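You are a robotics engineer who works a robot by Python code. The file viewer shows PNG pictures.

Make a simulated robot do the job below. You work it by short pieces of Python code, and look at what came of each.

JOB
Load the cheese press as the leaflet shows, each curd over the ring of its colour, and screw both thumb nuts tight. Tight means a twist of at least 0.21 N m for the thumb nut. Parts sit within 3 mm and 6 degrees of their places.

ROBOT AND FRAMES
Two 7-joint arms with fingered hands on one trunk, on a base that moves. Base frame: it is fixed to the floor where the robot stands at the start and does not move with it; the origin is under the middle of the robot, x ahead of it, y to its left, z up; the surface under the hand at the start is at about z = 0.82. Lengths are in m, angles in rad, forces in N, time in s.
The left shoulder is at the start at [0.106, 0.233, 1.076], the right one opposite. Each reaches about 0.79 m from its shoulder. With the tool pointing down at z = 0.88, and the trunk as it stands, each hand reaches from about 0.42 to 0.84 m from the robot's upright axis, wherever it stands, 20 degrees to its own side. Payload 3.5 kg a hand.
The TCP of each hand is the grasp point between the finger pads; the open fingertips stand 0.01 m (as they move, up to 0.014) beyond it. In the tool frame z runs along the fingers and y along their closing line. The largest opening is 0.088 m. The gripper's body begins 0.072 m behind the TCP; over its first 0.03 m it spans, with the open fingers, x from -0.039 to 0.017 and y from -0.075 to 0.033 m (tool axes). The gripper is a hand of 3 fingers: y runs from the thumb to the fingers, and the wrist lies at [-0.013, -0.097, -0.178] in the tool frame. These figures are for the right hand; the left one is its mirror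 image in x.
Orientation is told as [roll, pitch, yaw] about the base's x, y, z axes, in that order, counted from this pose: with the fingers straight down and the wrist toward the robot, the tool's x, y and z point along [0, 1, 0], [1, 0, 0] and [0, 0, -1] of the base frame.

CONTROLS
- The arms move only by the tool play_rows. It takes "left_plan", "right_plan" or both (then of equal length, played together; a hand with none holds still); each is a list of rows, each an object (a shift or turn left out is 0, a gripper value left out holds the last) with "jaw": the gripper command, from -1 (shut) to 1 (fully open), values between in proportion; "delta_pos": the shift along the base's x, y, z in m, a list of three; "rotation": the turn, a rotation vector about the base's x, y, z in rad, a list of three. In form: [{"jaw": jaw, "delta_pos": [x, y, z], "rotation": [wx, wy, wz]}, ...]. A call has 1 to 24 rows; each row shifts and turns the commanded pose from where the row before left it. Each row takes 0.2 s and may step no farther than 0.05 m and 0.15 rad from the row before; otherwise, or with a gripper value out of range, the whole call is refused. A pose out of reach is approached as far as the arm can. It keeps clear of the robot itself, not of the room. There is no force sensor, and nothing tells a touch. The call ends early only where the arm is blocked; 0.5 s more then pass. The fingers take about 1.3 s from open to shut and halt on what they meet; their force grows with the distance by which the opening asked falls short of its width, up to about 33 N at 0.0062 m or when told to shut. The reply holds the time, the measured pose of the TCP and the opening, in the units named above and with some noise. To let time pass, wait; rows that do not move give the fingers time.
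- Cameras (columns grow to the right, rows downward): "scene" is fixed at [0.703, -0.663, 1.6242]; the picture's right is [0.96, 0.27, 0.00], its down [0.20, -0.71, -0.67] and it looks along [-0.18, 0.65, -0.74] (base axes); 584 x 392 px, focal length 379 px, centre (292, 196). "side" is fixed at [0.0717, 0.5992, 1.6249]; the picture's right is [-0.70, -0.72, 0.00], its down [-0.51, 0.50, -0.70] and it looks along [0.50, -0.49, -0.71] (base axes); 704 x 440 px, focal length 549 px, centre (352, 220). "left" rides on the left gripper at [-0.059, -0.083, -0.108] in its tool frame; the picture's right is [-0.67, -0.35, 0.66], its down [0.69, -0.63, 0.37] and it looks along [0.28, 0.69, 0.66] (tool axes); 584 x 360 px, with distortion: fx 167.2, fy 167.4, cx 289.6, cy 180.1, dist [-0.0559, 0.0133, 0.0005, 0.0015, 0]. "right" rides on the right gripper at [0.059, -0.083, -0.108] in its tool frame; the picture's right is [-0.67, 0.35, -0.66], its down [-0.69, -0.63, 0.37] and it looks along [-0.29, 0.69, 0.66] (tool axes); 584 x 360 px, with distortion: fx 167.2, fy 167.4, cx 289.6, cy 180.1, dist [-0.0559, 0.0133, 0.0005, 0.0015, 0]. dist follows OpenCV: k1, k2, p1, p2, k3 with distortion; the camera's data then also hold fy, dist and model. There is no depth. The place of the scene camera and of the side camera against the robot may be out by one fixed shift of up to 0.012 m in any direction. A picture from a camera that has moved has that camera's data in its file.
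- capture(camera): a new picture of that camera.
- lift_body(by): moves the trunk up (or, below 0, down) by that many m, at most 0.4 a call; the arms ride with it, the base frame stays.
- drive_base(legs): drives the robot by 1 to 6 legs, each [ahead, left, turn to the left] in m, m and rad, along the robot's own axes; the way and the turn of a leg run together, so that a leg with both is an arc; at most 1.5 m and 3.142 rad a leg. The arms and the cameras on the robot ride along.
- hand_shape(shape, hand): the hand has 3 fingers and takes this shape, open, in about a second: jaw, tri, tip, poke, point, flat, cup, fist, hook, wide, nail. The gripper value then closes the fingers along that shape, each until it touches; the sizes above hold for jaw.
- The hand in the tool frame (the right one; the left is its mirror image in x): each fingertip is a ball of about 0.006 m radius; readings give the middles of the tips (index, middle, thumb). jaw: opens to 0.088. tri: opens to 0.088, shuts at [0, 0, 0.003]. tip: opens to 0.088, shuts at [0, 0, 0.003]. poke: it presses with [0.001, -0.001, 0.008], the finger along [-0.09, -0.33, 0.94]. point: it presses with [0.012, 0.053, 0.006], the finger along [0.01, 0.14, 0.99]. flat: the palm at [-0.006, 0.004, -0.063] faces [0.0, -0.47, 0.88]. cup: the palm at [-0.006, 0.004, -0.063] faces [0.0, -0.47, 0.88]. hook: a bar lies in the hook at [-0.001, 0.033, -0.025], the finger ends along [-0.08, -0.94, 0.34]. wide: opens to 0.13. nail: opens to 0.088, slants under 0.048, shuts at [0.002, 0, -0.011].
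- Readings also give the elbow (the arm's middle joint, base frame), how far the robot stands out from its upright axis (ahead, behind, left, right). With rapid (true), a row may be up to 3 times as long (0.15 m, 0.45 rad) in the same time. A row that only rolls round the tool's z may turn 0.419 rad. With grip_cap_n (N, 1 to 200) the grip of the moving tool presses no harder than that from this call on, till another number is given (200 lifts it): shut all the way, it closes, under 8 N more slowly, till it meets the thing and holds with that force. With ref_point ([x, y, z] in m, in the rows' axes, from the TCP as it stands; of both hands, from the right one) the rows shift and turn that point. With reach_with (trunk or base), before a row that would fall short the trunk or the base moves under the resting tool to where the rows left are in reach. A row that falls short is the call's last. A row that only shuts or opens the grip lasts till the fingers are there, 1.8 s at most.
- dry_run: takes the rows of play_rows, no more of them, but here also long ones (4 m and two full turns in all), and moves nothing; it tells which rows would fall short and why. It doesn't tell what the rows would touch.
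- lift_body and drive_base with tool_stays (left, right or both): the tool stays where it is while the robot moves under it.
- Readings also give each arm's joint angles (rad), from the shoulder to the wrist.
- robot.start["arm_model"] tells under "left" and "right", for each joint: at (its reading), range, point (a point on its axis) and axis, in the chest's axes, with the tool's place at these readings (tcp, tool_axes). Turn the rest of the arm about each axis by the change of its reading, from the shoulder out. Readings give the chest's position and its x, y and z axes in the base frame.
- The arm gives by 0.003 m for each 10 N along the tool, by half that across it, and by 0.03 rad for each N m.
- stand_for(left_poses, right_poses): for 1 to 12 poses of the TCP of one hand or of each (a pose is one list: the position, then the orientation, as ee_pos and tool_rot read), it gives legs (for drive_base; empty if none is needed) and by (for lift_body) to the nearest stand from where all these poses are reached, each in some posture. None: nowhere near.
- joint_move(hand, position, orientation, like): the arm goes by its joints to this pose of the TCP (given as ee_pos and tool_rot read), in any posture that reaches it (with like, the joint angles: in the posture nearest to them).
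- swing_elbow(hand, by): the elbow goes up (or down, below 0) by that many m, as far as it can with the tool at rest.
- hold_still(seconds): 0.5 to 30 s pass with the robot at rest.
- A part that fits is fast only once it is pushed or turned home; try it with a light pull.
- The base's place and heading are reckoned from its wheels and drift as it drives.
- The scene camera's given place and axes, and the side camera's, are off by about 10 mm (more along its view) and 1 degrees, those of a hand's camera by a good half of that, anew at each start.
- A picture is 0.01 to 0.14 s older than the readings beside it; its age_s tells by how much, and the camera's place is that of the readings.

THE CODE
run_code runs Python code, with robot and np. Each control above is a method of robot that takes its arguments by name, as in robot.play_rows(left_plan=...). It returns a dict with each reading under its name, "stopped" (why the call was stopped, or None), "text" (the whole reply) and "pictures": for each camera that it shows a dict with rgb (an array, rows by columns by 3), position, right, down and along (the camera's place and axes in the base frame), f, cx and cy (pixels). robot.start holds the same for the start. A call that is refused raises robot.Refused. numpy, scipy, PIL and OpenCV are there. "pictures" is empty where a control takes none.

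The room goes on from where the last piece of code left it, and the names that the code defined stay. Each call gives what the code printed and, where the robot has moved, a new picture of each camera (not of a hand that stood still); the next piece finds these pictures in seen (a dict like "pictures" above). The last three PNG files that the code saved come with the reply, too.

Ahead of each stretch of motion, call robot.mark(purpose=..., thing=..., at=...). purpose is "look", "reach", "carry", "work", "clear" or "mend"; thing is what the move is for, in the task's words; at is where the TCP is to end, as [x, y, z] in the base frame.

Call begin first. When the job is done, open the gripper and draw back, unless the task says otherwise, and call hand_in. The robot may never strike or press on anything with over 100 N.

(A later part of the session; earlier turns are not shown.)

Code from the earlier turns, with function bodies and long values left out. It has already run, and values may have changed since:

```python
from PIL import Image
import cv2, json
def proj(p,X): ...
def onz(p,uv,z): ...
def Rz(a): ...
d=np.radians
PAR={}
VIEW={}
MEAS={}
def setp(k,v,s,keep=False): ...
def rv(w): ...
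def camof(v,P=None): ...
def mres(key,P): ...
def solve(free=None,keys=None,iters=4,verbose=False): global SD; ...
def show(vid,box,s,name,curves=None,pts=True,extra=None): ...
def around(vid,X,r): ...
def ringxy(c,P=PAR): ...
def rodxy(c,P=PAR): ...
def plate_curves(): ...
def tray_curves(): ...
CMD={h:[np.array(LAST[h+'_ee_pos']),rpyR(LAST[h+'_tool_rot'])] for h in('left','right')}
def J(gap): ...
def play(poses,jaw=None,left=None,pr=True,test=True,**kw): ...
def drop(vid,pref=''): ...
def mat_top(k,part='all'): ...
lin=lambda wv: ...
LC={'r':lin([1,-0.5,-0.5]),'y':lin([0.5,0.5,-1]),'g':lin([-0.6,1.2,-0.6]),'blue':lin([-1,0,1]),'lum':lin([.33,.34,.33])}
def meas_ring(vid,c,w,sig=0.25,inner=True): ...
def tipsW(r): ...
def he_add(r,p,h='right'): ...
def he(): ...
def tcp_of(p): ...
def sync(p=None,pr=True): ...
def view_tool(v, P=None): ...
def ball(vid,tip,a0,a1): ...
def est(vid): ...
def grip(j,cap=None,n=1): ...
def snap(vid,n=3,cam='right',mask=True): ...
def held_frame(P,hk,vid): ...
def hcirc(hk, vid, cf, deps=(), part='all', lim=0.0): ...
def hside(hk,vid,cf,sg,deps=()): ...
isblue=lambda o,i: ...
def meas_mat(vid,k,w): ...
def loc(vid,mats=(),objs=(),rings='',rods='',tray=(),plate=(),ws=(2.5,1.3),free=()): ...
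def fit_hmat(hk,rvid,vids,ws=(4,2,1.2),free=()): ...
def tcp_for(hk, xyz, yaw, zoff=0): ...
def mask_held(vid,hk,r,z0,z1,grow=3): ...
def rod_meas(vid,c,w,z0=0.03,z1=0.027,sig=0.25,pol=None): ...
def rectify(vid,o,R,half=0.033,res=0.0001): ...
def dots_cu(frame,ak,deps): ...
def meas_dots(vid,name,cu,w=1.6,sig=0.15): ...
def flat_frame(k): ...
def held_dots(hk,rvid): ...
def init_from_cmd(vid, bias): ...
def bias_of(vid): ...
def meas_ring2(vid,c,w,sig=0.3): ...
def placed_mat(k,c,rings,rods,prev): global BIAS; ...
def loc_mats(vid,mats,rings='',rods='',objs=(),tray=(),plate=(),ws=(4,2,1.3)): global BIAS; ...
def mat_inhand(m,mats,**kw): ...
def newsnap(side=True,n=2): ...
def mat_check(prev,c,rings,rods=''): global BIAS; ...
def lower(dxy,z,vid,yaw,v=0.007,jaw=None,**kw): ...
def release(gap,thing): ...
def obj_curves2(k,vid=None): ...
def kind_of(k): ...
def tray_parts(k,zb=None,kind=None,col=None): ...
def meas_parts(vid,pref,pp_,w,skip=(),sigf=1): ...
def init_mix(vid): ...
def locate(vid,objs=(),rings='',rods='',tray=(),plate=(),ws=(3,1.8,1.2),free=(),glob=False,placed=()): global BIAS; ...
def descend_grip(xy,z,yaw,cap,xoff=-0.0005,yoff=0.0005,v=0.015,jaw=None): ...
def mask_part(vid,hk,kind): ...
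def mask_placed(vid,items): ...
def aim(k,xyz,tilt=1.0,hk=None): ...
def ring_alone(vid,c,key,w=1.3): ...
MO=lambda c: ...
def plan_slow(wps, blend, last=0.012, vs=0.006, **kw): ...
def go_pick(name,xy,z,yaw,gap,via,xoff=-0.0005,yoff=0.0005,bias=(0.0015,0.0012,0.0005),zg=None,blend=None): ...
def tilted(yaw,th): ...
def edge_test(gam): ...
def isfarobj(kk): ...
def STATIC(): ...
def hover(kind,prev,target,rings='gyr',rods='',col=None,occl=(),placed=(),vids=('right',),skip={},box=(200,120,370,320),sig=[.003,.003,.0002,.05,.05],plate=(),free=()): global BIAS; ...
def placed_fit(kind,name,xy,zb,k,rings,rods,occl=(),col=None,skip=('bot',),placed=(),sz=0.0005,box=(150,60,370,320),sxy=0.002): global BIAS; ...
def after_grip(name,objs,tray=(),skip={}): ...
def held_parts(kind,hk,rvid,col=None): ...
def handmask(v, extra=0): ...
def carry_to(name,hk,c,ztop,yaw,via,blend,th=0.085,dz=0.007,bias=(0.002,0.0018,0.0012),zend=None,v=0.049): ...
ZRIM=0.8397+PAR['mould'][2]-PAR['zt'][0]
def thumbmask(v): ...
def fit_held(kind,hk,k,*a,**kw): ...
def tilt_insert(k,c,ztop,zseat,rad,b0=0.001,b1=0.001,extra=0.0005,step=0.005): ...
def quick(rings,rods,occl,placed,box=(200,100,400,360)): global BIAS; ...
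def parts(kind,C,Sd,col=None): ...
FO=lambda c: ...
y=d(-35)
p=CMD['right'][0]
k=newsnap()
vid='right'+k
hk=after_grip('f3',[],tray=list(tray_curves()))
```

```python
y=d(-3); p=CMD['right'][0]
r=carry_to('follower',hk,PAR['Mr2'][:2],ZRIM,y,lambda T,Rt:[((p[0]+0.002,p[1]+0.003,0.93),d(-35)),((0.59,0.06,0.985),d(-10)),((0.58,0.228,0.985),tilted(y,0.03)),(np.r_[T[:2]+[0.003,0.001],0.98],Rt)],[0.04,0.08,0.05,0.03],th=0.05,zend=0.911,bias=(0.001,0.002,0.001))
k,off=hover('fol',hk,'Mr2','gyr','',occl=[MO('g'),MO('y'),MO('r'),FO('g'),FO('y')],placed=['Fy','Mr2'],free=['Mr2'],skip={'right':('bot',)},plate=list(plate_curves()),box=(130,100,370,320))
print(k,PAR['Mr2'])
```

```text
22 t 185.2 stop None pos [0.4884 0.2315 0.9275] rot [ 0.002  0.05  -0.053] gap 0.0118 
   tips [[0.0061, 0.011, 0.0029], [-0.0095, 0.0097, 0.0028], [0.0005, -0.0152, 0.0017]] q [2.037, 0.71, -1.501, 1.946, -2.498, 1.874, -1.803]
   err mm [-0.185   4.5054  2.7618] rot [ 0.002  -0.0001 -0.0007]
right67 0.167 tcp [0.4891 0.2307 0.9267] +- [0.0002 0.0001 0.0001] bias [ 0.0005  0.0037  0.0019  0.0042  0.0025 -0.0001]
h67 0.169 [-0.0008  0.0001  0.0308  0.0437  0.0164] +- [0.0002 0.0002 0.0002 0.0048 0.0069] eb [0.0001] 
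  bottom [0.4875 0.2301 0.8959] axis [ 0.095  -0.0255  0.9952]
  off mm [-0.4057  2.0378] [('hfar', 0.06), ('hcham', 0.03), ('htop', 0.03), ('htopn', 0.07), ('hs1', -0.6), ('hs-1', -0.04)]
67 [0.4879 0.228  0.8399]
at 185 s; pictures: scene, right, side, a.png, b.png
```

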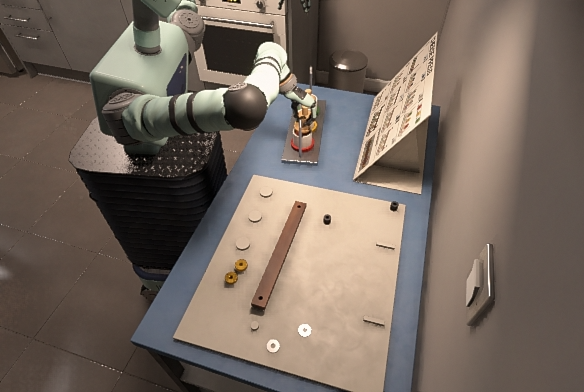

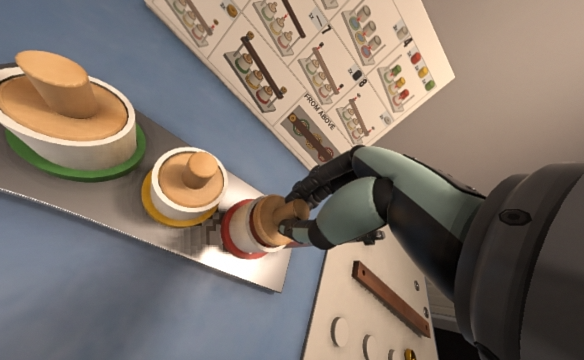

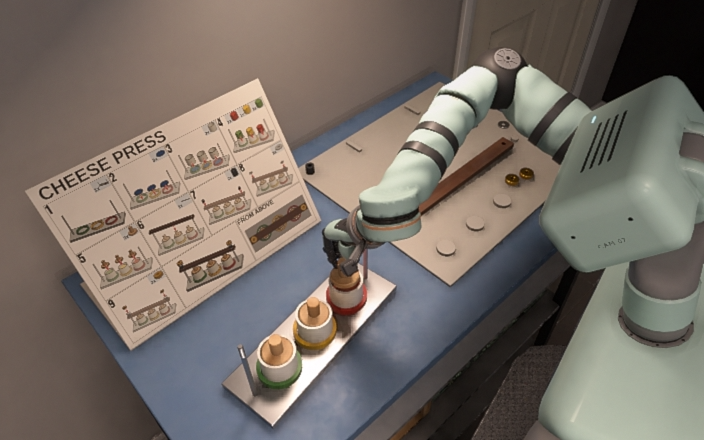

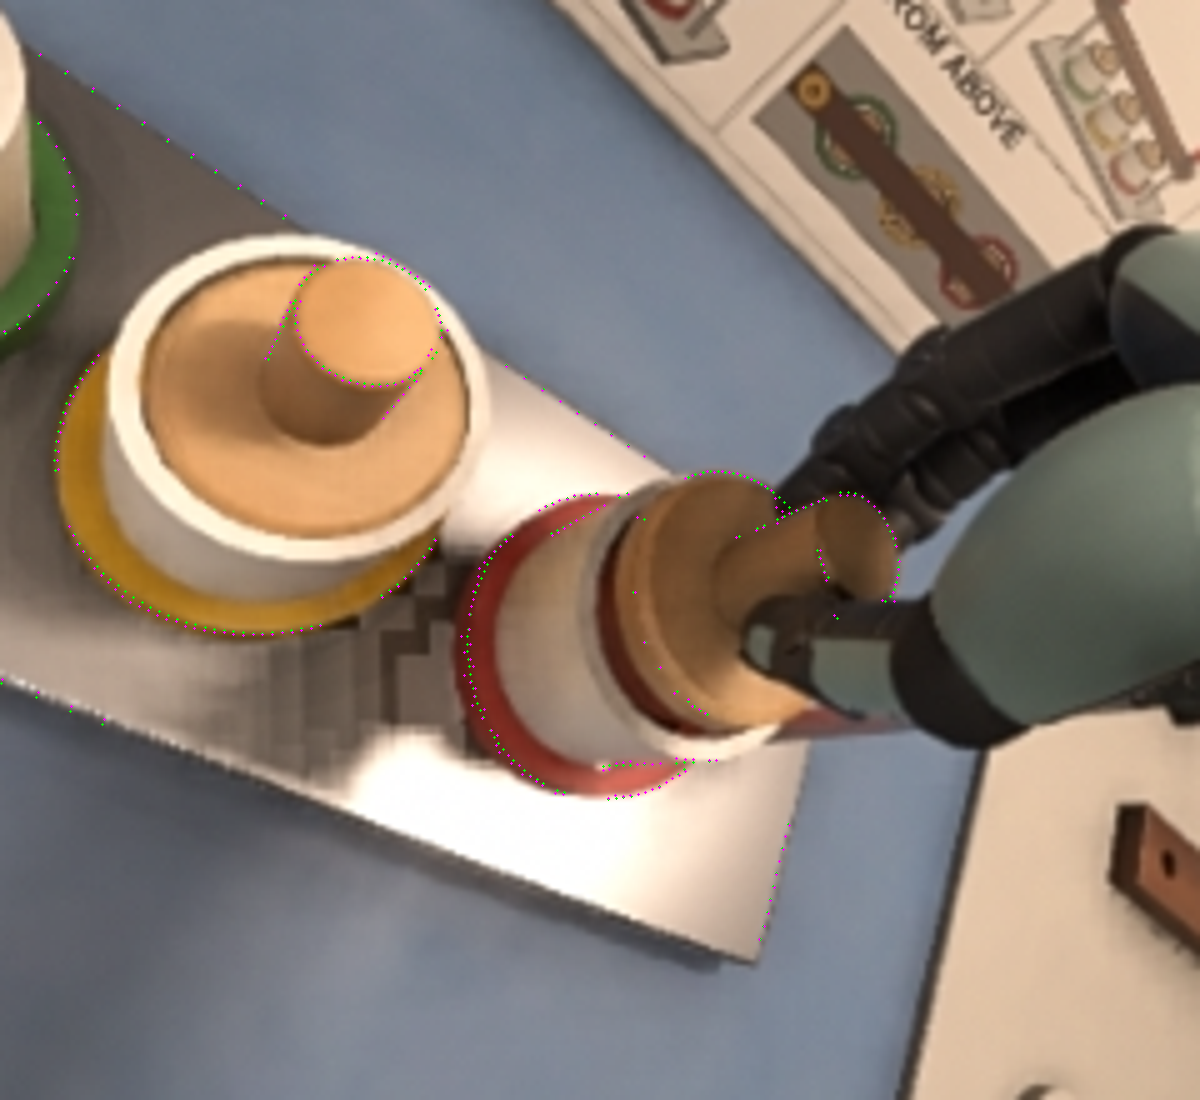

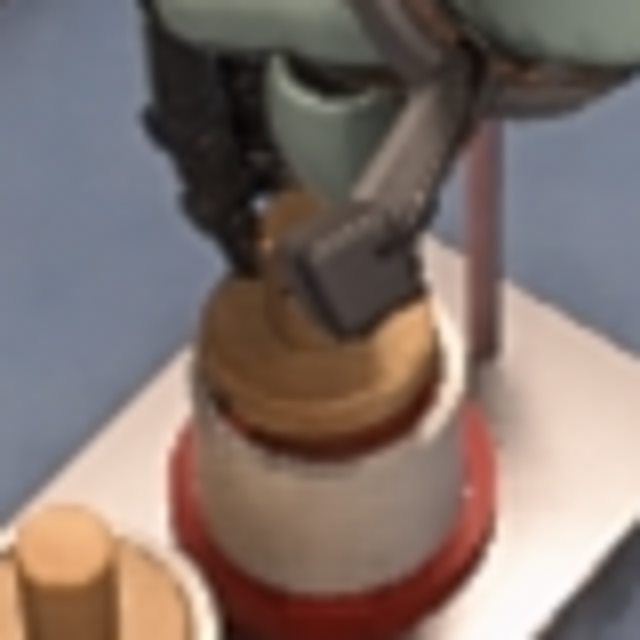

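```python
W=tilt_insert(k,PAR['Mr2'][:2],ZRIM,0.8802,0.0235,extra=0.0)
r=play(W[:1],test=False)
hk='h'+k
k,off=hover('fol',hk,'Mr2','gyr','',occl=[MO('g'),MO('y'),MO('r'),FO('g'),FO('y')],placed=['Fy','Mr2'],skip={'right':('bot',)},plate=list(plate_curves()),box=(130,100,370,320))
```

```text
t 185.9 stop None pos [0.4876 0.2278 0.9241] rot [ 0.002  0.05  -0.053] gap 0.0118 
   tips [[0.0061, 0.011, 0.0029], [-0.0095, 0.0097, 0.0028], [0.0005, -0.0152, 0.0017]] q [2.032, 0.717, -1.504, 1.96, -2.503, 1.873, -1.794]
   err mm [-0.4249  2.584   2.1778] rot [ 0.002  -0.0001 -0.0007]
right68 0.298 tcp [0.4879 0.2282 0.924 ] +- [0.0002 0.0001 0.0001] bias [-0.0001  0.0029  0.002   0.0042  0.0018 -0.0008]
h68 0.234 [-0.0012  0.0007  0.0308  0.0383  0.006 ] +- [0.0002 0.0002 0.0002 0.0049 0.0078] eb [-0.0001] 
  bottom [0.487  0.2271 0.8932] axis [ 0.0895 -0.0149  0.9959]
  off mm [-0.9127 -0.9367] [('hfar', 0.09), ('hcham', -0.07), ('htop', -0.08), ('htopn', -0.02), ('hs1', 0.02), ('hs-1', -0.07)]
at 186 s; pictures: scene, side, a.png, b.png
```

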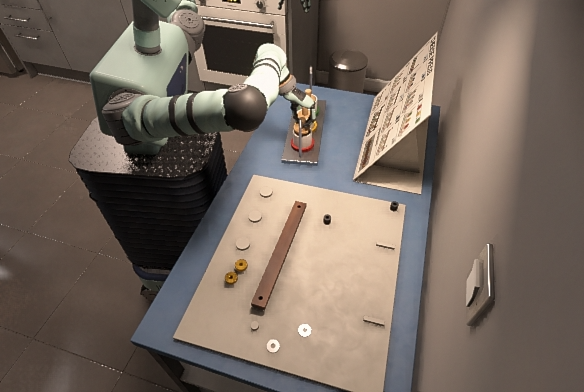

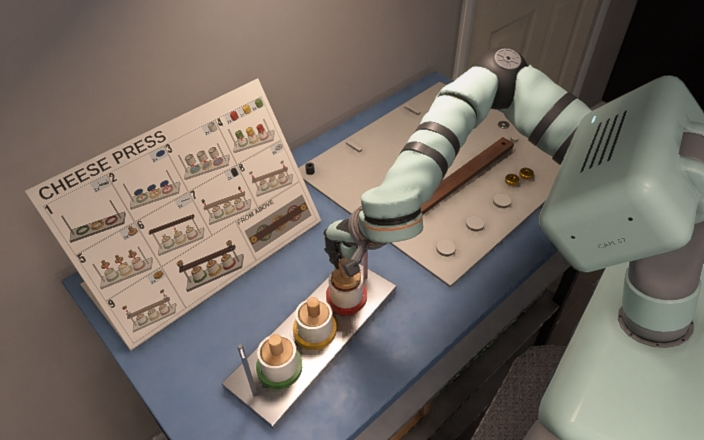

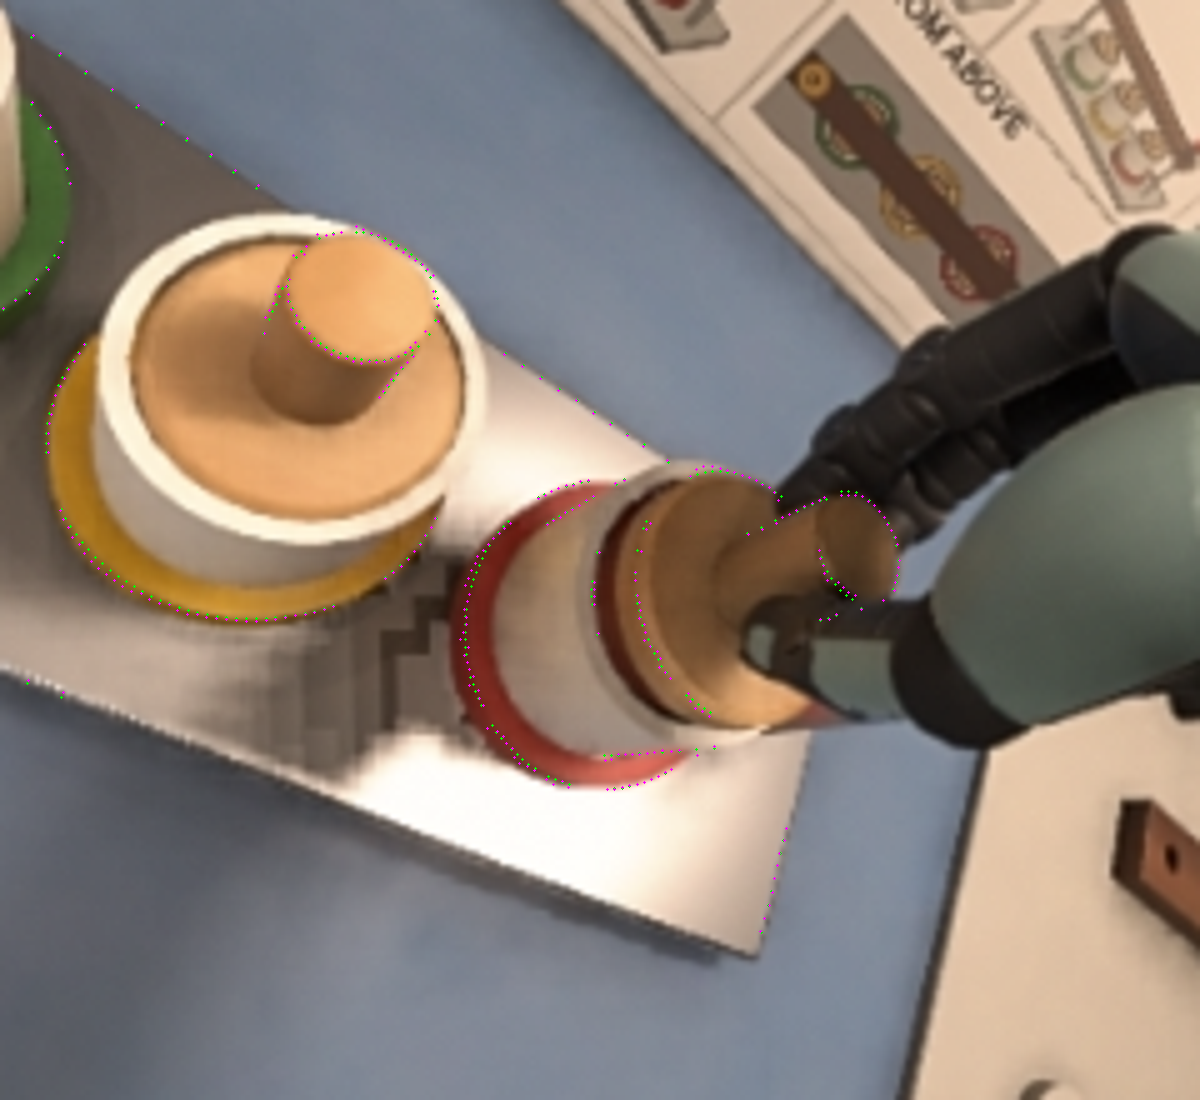

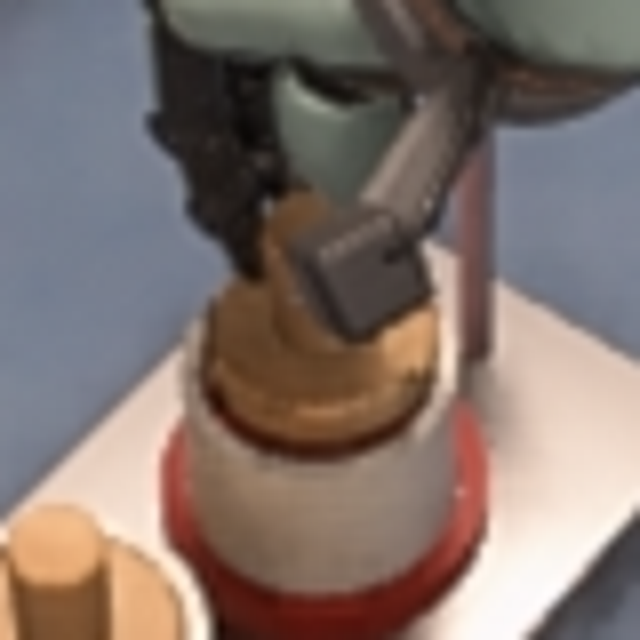

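```python
PAR['h'+k]=(PAR['h'+k]+PAR[hk])/2
W=tilt_insert(k,PAR['Mr2'][:2]+[0.0002,-0.0002],ZRIM,0.8802,0.0235,extra=0.0)
r=play(W[1:],test=False)
hk='h'+k
k,off=hover('fol',hk,'Mr2','gyr','',occl=[MO('g'),MO('y'),MO('r'),FO('g'),FO('y')],placed=['Fy'],skip={'right':('bot','cham','far')},plate=list(plate_curves()),box=(130,100,370,320),sig=[.002,.002,.002,.05,.05])
```

```text
t 187.8 stop None pos [0.4859 0.23   0.9096] rot [-0.011 -0.041 -0.055] gap 0.0122 
   tips [[0.0045, 0.0111, 0.0025], [-0.0089, 0.0102, 0.0046], [0.0005, -0.0152, 0.0017]] q [2.08, 0.681, -1.595, 2.005, -2.574, 1.874, -1.691]
   err mm [-0.7051  3.6392  0.7137] rot [ 0.0044  0.0016 -0.0024]
right69 0.235 tcp [0.4861 0.2285 0.9105] +- [0.0002 0.0001 0.0001] bias [-0.0005  0.0021  0.0016  0.0074  0.0048  0.    ]
h69 0.256 [-0.0017  0.0018  0.0315  0.0329  0.0019] +- [0.0008 0.0012 0.0011 0.0138 0.0115] eb [-0.0002] 
  bottom [0.489  0.2264 0.8791] axis [-0.0044  0.0065  1.    ]
  off mm [ 1.0372 -1.659 ] [('htop', 0.0), ('htopn', 0.05), ('hs1', -1.12), ('hs-1', 0.08)]
at 188 s; pictures: scene, right, side, a.png, b.png
```

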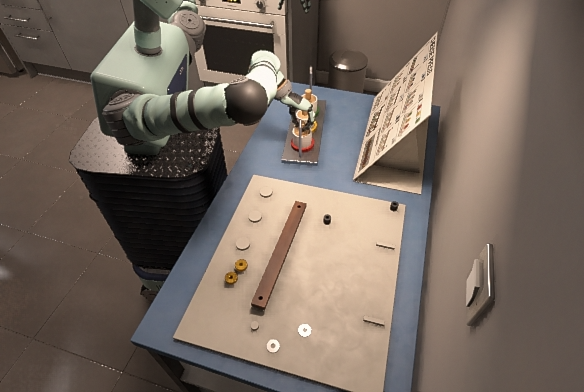

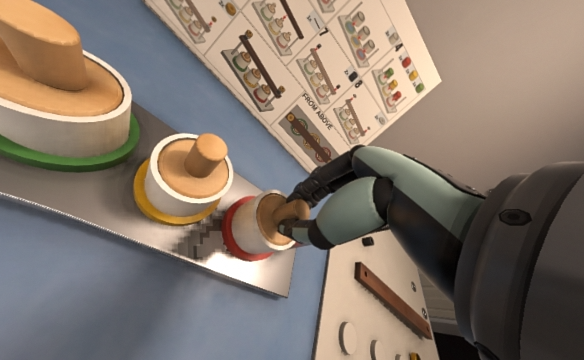

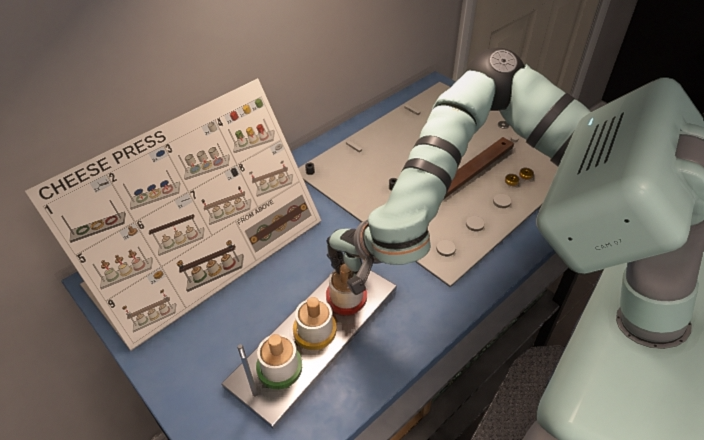

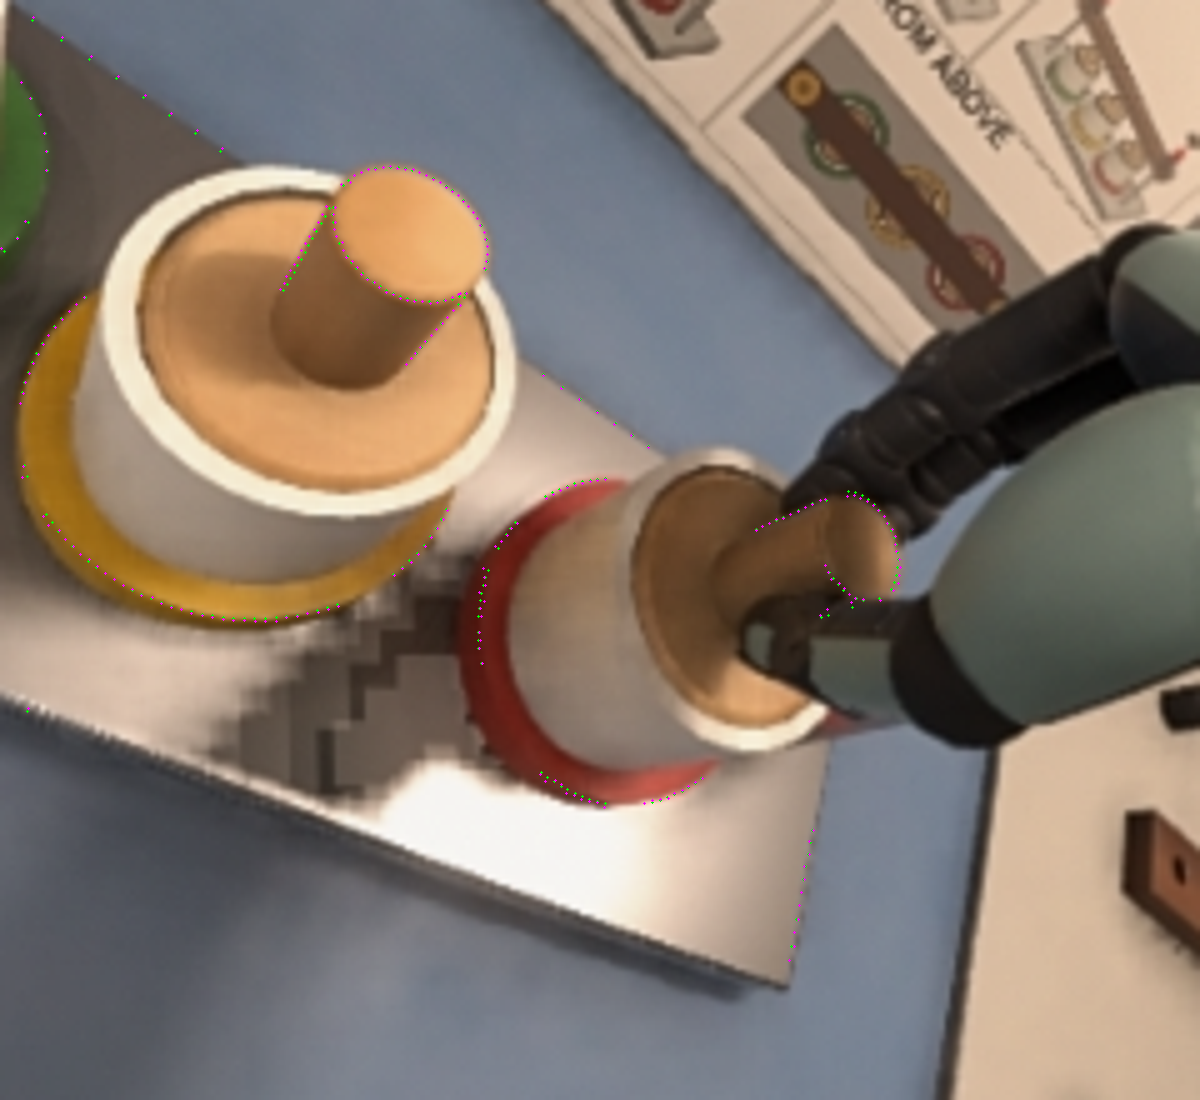

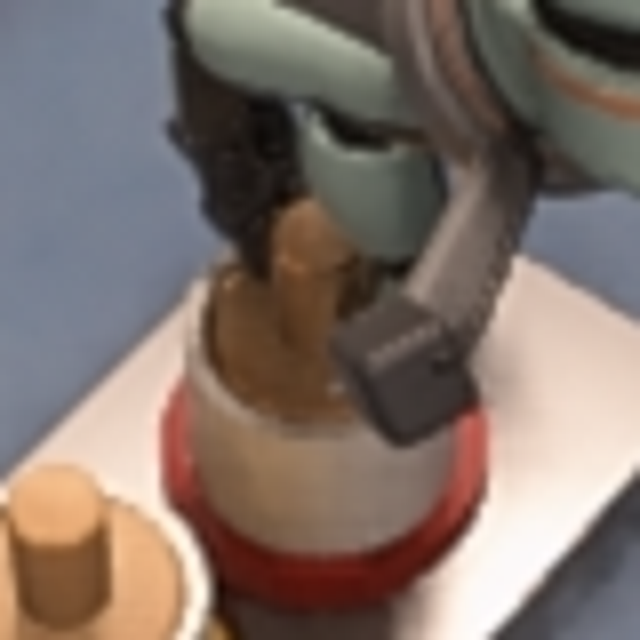

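```python
r=release(0.042,'follower')
k=newsnap(); print(k)
OC=[MO('g'),MO('y'),MO('r'),FO('g'),FO('y'),FO('r')]
placed_fit('fol','Fr',PAR['Mr2'][:2],0.8798,k,'gyr','',OC,placed=['Fy'],sz=0.001,box=(130,100,380,330),skip=('bot','cham','far'),sxy=0.0008)
print([ringxy(c) for c in 'gyr'])
ims=[show('right45',(0,120,360,360),2,None,pts=False),show('right50',(0,120,360,360),2,None,pts=False),show('right65',(0,0,360,240),2,None,pts=False),show('right66',(0,0,360,240),2,None,pts=False)]
Image.fromarray(np.vstack([np.hstack(ims[:2]),np.hstack(ims[2:])])).save('a.png')
show('side'+k,(390,120,540,230),8,'c.png',pts=False)
```

```text
t 189.3 stop None pos [0.4857 0.2301 0.9096] rot [-0.013 -0.039 -0.055] gap 0.0399 
   tips [[0.0049, 0.0264, 0.0038], [-0.0093, 0.0267, 0.0041], [-0.0012, -0.0278, 0.0033]] q [2.079, 0.681, -1.595, 2.004, -2.574, 1.874, -1.693]
70
Fr 0.153 [0.4875 0.2266 0.8802] [0.0003 0.0003 0.0004] off mm [-0.4023 -1.4126] bias [-0.0006  0.0021  0.0019  0.006   0.0052 -0.0003]
[(np.float64(0.46621760496352493), np.float64(0.3955912517755157)), (np.float64(0.47739237086416225), np.float64(0.31123333038918977)), (np.float64(0.48856713676479957), np.float64(0.22687540900286385))]
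at 189 s; pictures: scene, right, side, b.png, a.png, c.png
```

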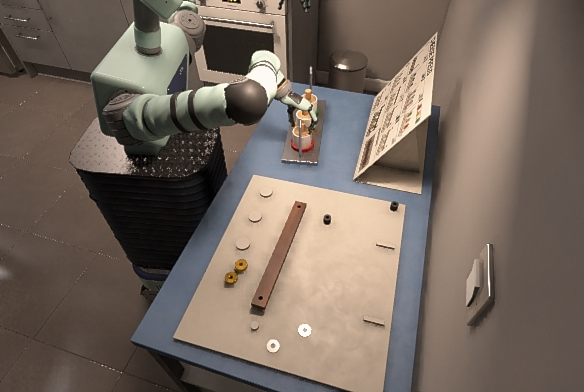

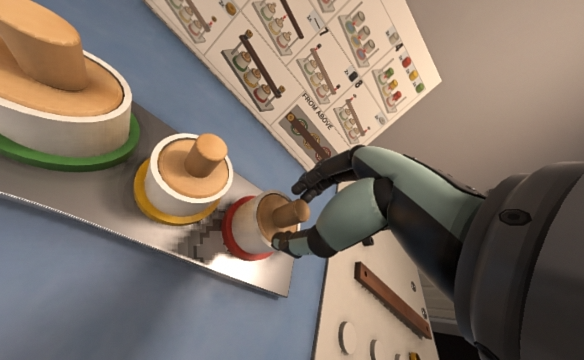

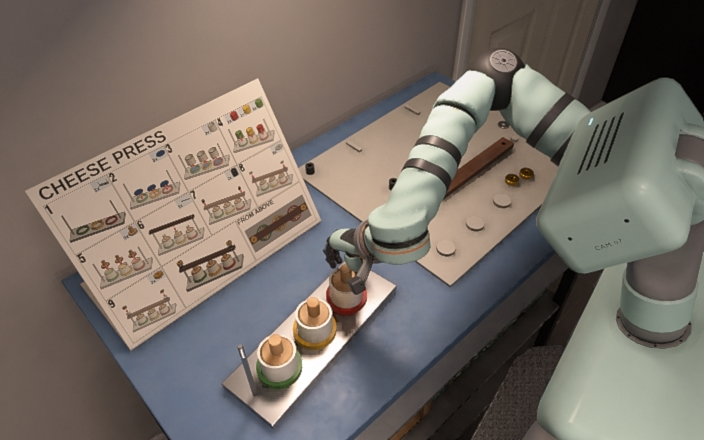

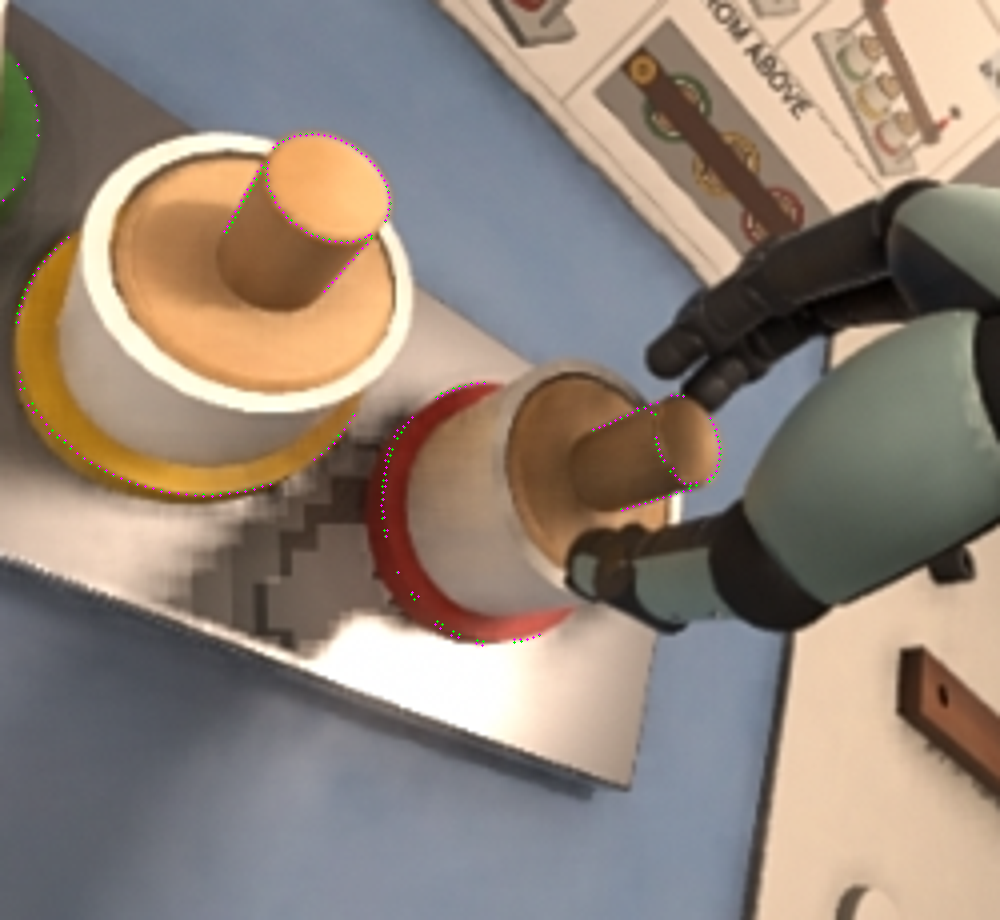

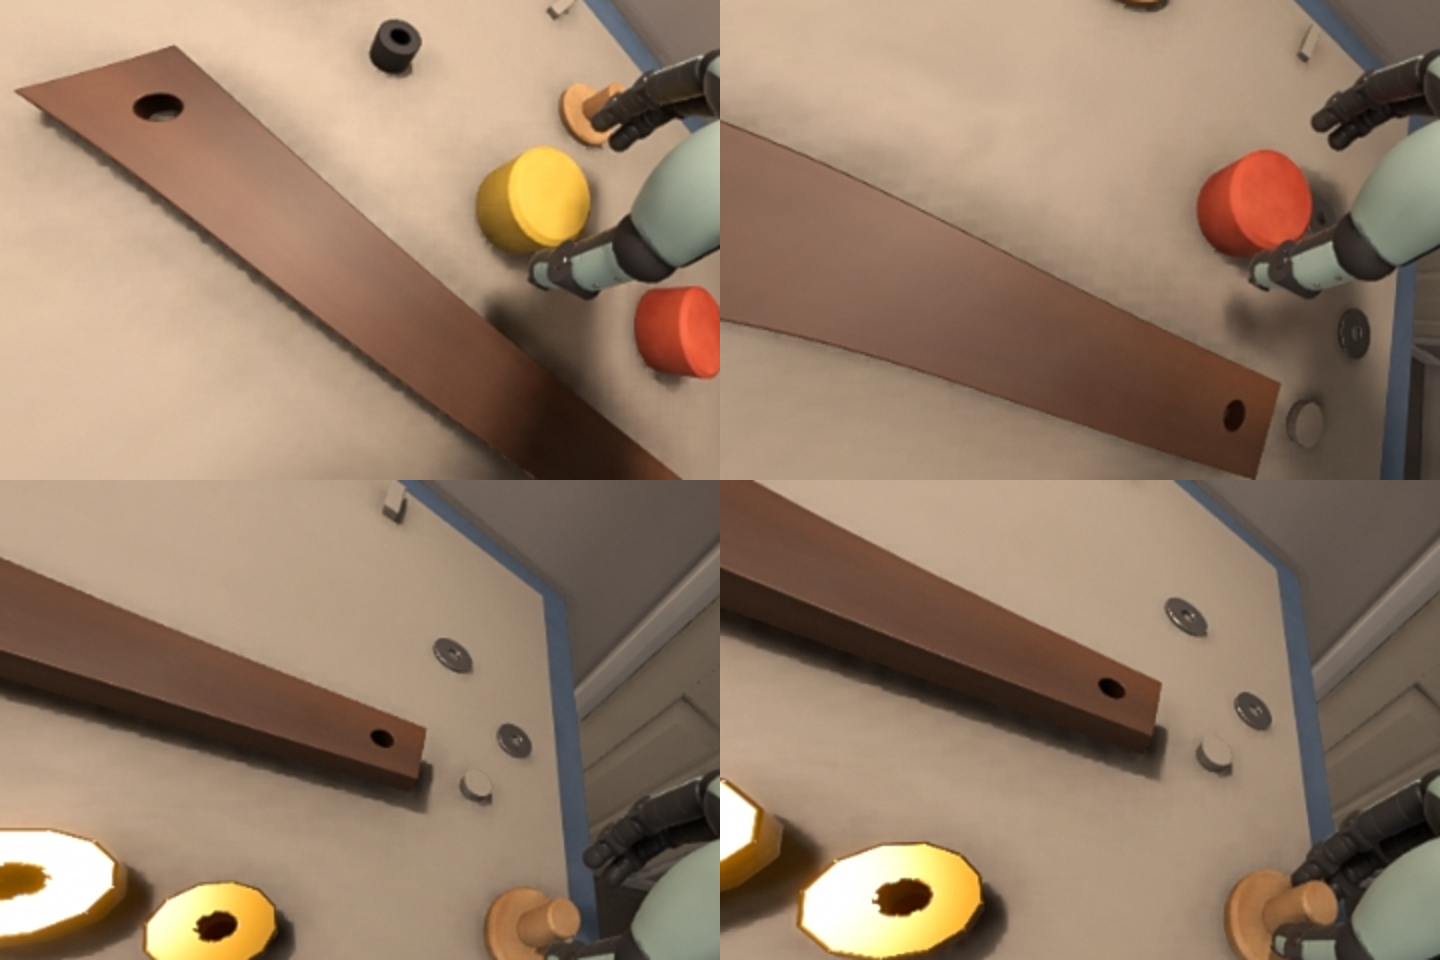

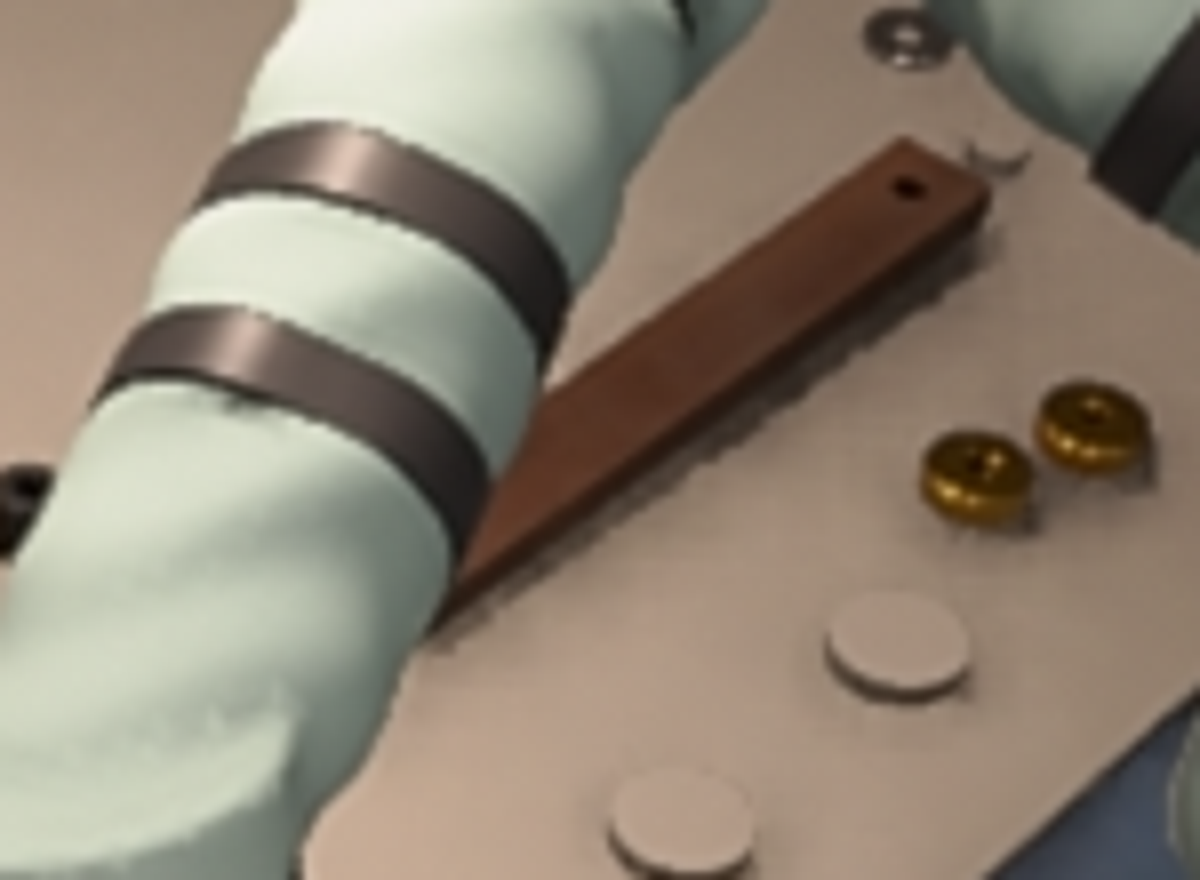

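```python
def bar_frame(P,k='bar'):
    b=P[k]; return b[:3], Rz(b[5])@rv([b[3],0,0])@rv([0,b[4],0])
def fseg(deps,ff,cf,n=90,m=0.02):
    def fn(P,t,cp):
        o,R=ff(P); a,b=cf(P); return o+(np.array(a)[None]*(1-t[:,None])+np.array(b)[None]*t[:,None])@R.T
    def ts(v):
        t=m+(1-2*m)*(np.arange(400)+0.5)/400; q=camof(v); X=fn(PAR,t,None); dd=X-q['position']
        ok=(dd@q['R'][:,2])/np.linalg.norm(dd,axis=1)>0.42; t=t[ok]
        if len(t)<3: return t[:0]
        uv=proj(q,X[ok]); H,W=v['img'].shape[:2]; ok=(uv[:,0]>4)&(uv[:,0]<W-4)&(uv[:,1]>4)&(uv[:,1]<H-4); t=t[ok]; uv=uv[ok]
        if len(t)<3: return t[:0]
        s=np.r_[0,np.cumsum(np.linalg.norm(np.diff(uv,axis=0),axis=1))]; N=int(np.clip(s[-1]/2,3,n))
        return np.interp(np.linspace(0,s[-1],N),s,t)
    return dict(deps=deps,fn=fn,ts=ts)
def fcirc(deps,ff,cf,part='all',lim=0.0,step=1.2):
    def fn(P,t,cp):
        o,R=ff(P); x,y_,z,r=cf(P); return o+np.stack([x+r*np.cos(t),y_+r*np.sin(t),z+0*t],1)@R.T
    def ts(v):
        q=camof(v); t=np.linspace(0,2*np.pi,181); X=fn(PAR,t,None); dd=X-q['position']
        if ((dd@q['R'][:,2])/np.linalg.norm(dd,axis=1)).min()<0.35: return t[:0]
        uv=proj(q,X); s=np.r_[0,np.cumsum(np.linalg.norm(np.diff(uv,axis=0),axis=1))]
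        n=int(np.clip(s[-1]/step,12,100)); t=np.interp(np.linspace(0,s[-1],n,endpoint=False),s,t)
        o,R=ff(PAR); x,y_,z,r=cf(PAR); c_=R.T@(q['position']-o)-[x,y_,z]; a=np.arctan2(c_[1],c_[0]); c=np.cos(t-a); c0=r/np.hypot(*c_[:2])
        if part=='near': t=t[c>c0+lim]
        if part=='far': t=t[c<c0-lim]
        return t
    return dict(deps=deps,fn=fn,ts=ts)
setp('bar',[0.5395,-0.1645,0.847,-0.035,0,-0.046],[.01,.01,.005,.03,.03,.05])
setp('bard',[0.017,0.158,0.014,0.1401,0.0045],[.003,.005,.003,.002,.001])  # half width, half length, thickness, hole offset, hole r
def bar_parts(ff,deps,v=None):
    dp=deps+['bard']; B=lambda P:P['bard']; o={}
    cam=None
    if v is not None:
        oo,R=ff(PAR); cam=R.T@(camof(v)['position']-oo)
    for s in(1,-1):
        o['L%d'%s]=(fseg(dp,ff,lambda P,s=s:((s*B(P)[0],-B(P)[1],0),(s*B(P)[0],B(P)[1],0))),dict(thr=6))
        o['E%d'%s]=(fseg(dp,ff,lambda P,s=s:((-B(P)[0],s*B(P)[1],0),(B(P)[0],s*B(P)[1],0)),m=0.08),dict(thr=6))
        o['H%d'%s]=(fcirc(dp,ff,lambda P,s=s:(0,s*B(P)[3],0,B(P)[4])),dict(chan=LC['lum'],pol=-1,thr=6))
        if cam is not None and s*cam[0]>PAR['bard'][0]+0.04:
            o['B%d'%s]=(fseg(dp,ff,lambda P,s=s:((s*B(P)[0],-B(P)[1],-B(P)[2]),(s*B(P)[0],B(P)[1],-B(P)[2]))),dict(thr=5,sig=0.6))
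        if cam is not None and s*cam[1]>PAR['bard'][1]+0.04:
            o['BE%d'%s]=(fseg(dp,ff,lambda P,s=s:((-B(P)[0],s*B(P)[1],-B(P)[2]),(B(P)[0],s*B(P)[1],-B(P)[2])),m=0.08),dict(thr=5,sig=0.6))
    return o
# start from hand-picked corners
def px(v_,uv,z): return onz(camof(VIEW[v_]),np.array(uv,float),z)
print(px('right45',(7.5,120+45),0.842),px('right45',(88,120+22.5),0.842),px('right45',(79.5,120+53.5),0.842))
print(px('right50',(280,120+191.5),0.851),px('right50',(268,120+239.5),0.851),px('right50',(257.5,120+207.5),0.851))
print(px('right65',(213,124.5),0.851),px('right65',(209,149.5),0.851),px('right65',(191,129),0.851))
```

```text
[[ 0.5295 -0.0056  0.842 ]] [[ 0.5609 -0.0071  0.842 ]] [[ 0.5442 -0.0235  0.842 ]]
[[ 0.5475 -0.3205  0.851 ]] [[ 0.5163 -0.3202  0.851 ]] [[ 0.5326 -0.3025  0.851 ]]
[[ 0.5457 -0.3214  0.851 ]] [[ 0.5146 -0.3205  0.851 ]] [[ 0.5309 -0.3028  0.851 ]]
at 189 s; pictures: none, as the robot has not moved
```

```python
setp('bar',[0.538,-0.1632,0.8465,-0.032,0,-0.044],[.01,.01,.005,.03,.03,.05])
setp('bard',[0.0158,0.157,0.012,0.1401,0.0045],[.003,.005,.003,.002,.001])
bv=['right45','right46','right50','right51','right55','right56','right65','right66']
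for v_ in VIEW:
    if v_.startswith('right') and v_[5:].isdigit() and 5<=int(v_[5:])<45:
        q=camof(VIEW[v_]); 
        if np.linalg.norm(q['position']-[0.54,-0.16,0.85])<0.3: bv.append(v_)
print(bv)
def bar_fit(bv,ws=(4,2.5,1.5,1.2),free=['bar','bard']):
    for w in ws:
        for v_ in bv: meas_parts(v_,'bar',bar_parts(bar_frame,['bar'],VIEW[v_]),w)
        e=solve(free,iters=3); print(round(e,3),PAR['bar'],PAR['bard'])
    print(SD['bar'],SD['bard'])
bar_fit(bv[:8])
ims=[show('right45',(0,120,360,360),2,None),show('right50',(0,120,360,360),2,None),show('right65',(0,0,360,240),2,None),show('right66',(0,0,360,240),2,None)]
Image.fromarray(np.vstack([np.hstack(ims[:2]),np.hstack(ims[2:])])).save('a.png')
for key in MEAS:
    if key[1].startswith('bar'): print(key,len(MEAS[key]['t']),np.median(mres(key,PAR)).round(2),end='; ')
```

```text
['right45', 'right46', 'right50', 'right51', 'right55', 'right56', 'right65', 'right66', 'right5', 'right6', 'right10', 'right11', 'right14', 'right15', 'right18', 'right19', 'right30', 'right31', 'right35', 'right36', 'right40', 'right41']
0.304 [ 0.5382 -0.1631  0.8454 -0.0331  0.0016 -0.0451] [0.016  0.1581 0.0135 0.1403 0.0049]
0.299 [ 0.5383 -0.1632  0.8453 -0.0329  0.0001 -0.0451] [0.0159 0.1582 0.0135 0.1402 0.0049]
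0.304 [ 0.5383 -0.1632  0.8453 -0.0328 -0.002  -0.045 ] [0.0159 0.1582 0.0135 0.1402 0.005 ]
0.282 [ 0.5383 -0.1632  0.8453 -0.0326 -0.0039 -0.0448] [0.0159 0.1582 0.0135 0.1402 0.005 ]
[0.     0.     0.     0.0003 0.0029 0.0002] [0.     0.     0.0002 0.     0.    ]
('right45', 'barL1') 87 0.19; ('right45', 'barE1') 34 -0.21; ('right45', 'barH1') 51 0.27; ('right45', 'barL-1') 89 0.37; ('right46', 'barL1') 89 0.14; ('right46', 'barE1') 33 0.11; ('right46', 'barH1') 64 0.14; ('right46', 'barL-1') 90 0.45; ('right50', 'barL1') 90 0.9; ('right50', 'barL-1') 90 0.43; ('right50', 'barE-1') 20 -0.06; ('right50', 'barH-1') 35 -0.16; ('right51', 'barL1') 90 -0.1; ('right51', 'barL-1') 65 -0.85; ('right51', 'barE-1') 17 0.55; ('right51', 'barH-1') 41 0.06; ('right55', 'barL1') 27 -0.11; ('right55', 'barE1') 20 -0.21; ('right55', 'barH1') 25 -0.13; ('right55', 'barBE1') 22 0.2; ('right56', 'barL1') 18 -0.01; ('right56', 'barE1') 13 0.1; ('right56', 'barBE1') 16 0.59; ('right65', 'barL1') 90 -0.32; ('right65', 'barL-1') 90 -0.39; ('right65', 'barE-1') 10 0.01; ('right65', 'barH-1') 27 -0.12; ('right65', 'barB-1') 56 -0.48; ('right66', 'barL1') 90 0.07; ('right66', 'barL-1') 90 0.01; ('right66', 'barE-1') 11 -0.37; ('right66', 'barH-1') 30 -0.21; ('right66', 'barB-1') 69 -0.16;
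at 189 s; pictures: a.png
```

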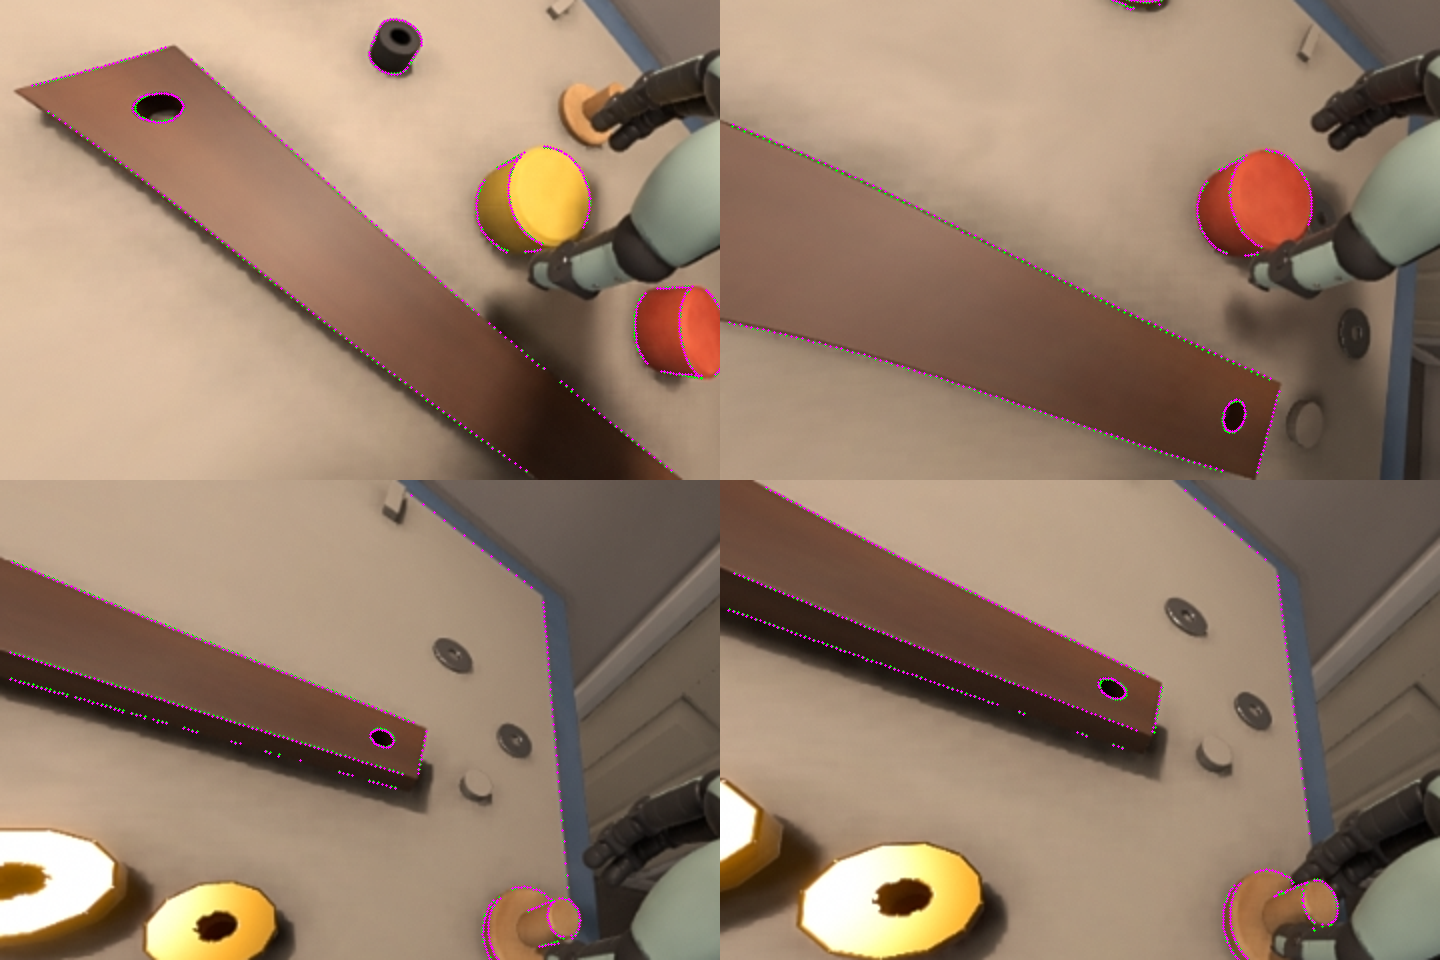

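```python
import time
t0=time.time()
e=solve(None,STATIC(),2); print(e,time.time()-t0,PAR['bar'],PAR['bard'],PAR['press'],PAR['pd'],PAR['rod'],PAR['zt'],PAR['cam_right'])
ims=[]
for v_,c in [('right44','B'),('right47','B'),('right57','B'),('right59','B'),('right62','B'),('right47','A'),('right49','A'),('right64','A')]:
    X=np.r_[rodxy(c),0.962]; b=around(v_,X,25)
    ex=np.array([np.r_[rodxy(c),z] for z in (0.9724,0.948)])
    im=show(v_,b,7,None,pts=False,extra=ex); ims.append(cv2.resize(im,(350,350)))
Image.fromarray(np.vstack([np.hstack(ims[:4]),np.hstack(ims[4:])])).save('a.png')
```

```text
0.12674915633616307 13.243716955184937 [ 0.5386 -0.163   0.8457 -0.0338  0.0044 -0.0445] [0.0159 0.1582 0.0133 0.1402 0.0049] [0.4776 0.3112 1.7021] [0.0851 0.1401 0.8335 0.9723] [0.0039] [0.8267] [-0.0056 -0.0011  0.0011 -0.0021 -0.004   0.0046]
at 189 s; pictures: a.png
```

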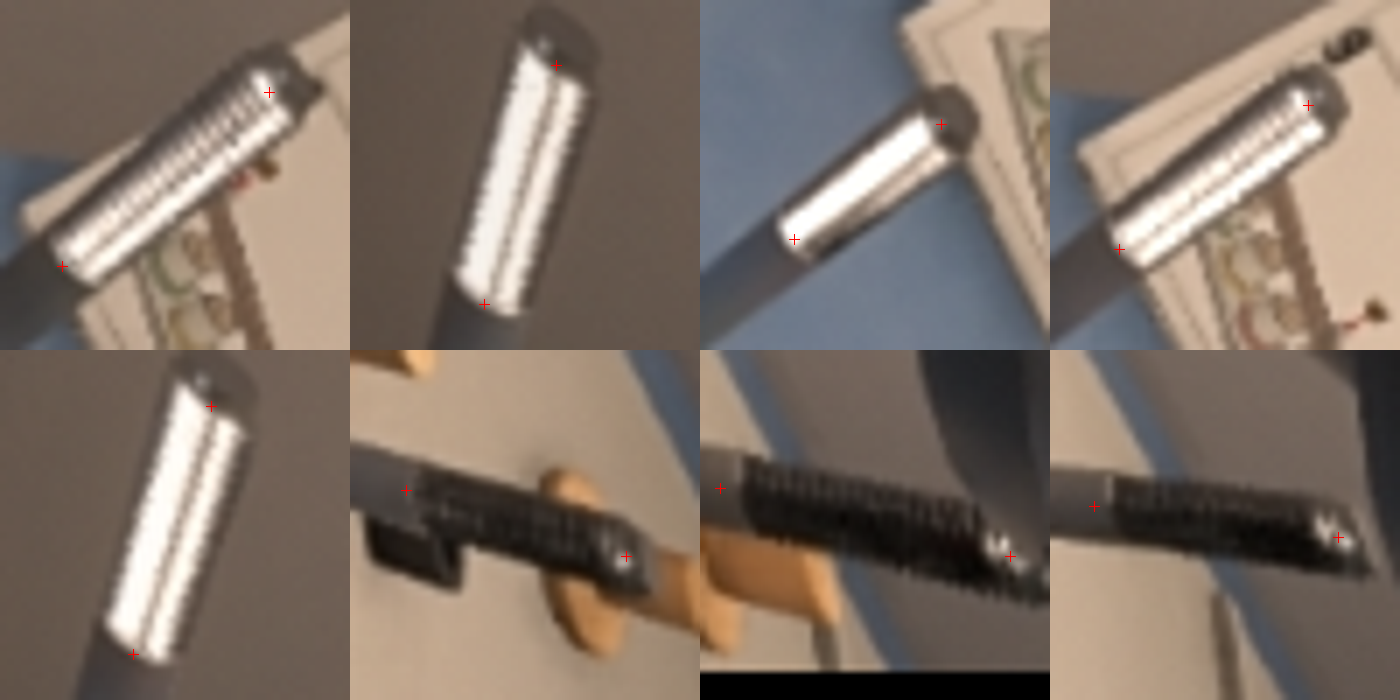

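```python
ims=[]
t=np.linspace(0,6.283,24)
def overlay(v_,b,s,circles):
    im=show(v_,b,s,None,pts=False); q=camof(VIEW[v_]); b=[int(round(x)) for x in b]
    for (x,y_,z,r,col) in circles:
        for a in (proj(q,np.stack([x+r*np.cos(t),y_+r*np.sin(t),z+0*t],1))-np.array(b[:2]))*s: cv2.circle(im,(int(a[0]),int(a[1])),1,col,-1)
    return im
for v_,c in [('right44','B'),('right57','B'),('right59','B'),('right62','B'),('right47','A'),('right64','A')]:
    X=np.r_[rodxy(c),0.970]; b=around(v_,X,14)
    im=overlay(v_,b,17,[(*rodxy(c),0.9745,0.003,(255,0,0)),(*rodxy(c),0.9725,0.004,(0,255,0))]); ims.append(cv2.resize(im,(470,470)))
Image.fromarray(np.vstack([np.hstack(ims[:3]),np.hstack(ims[3:])])).save('a.png')
```

```text
at 189 s; pictures: a.png
```

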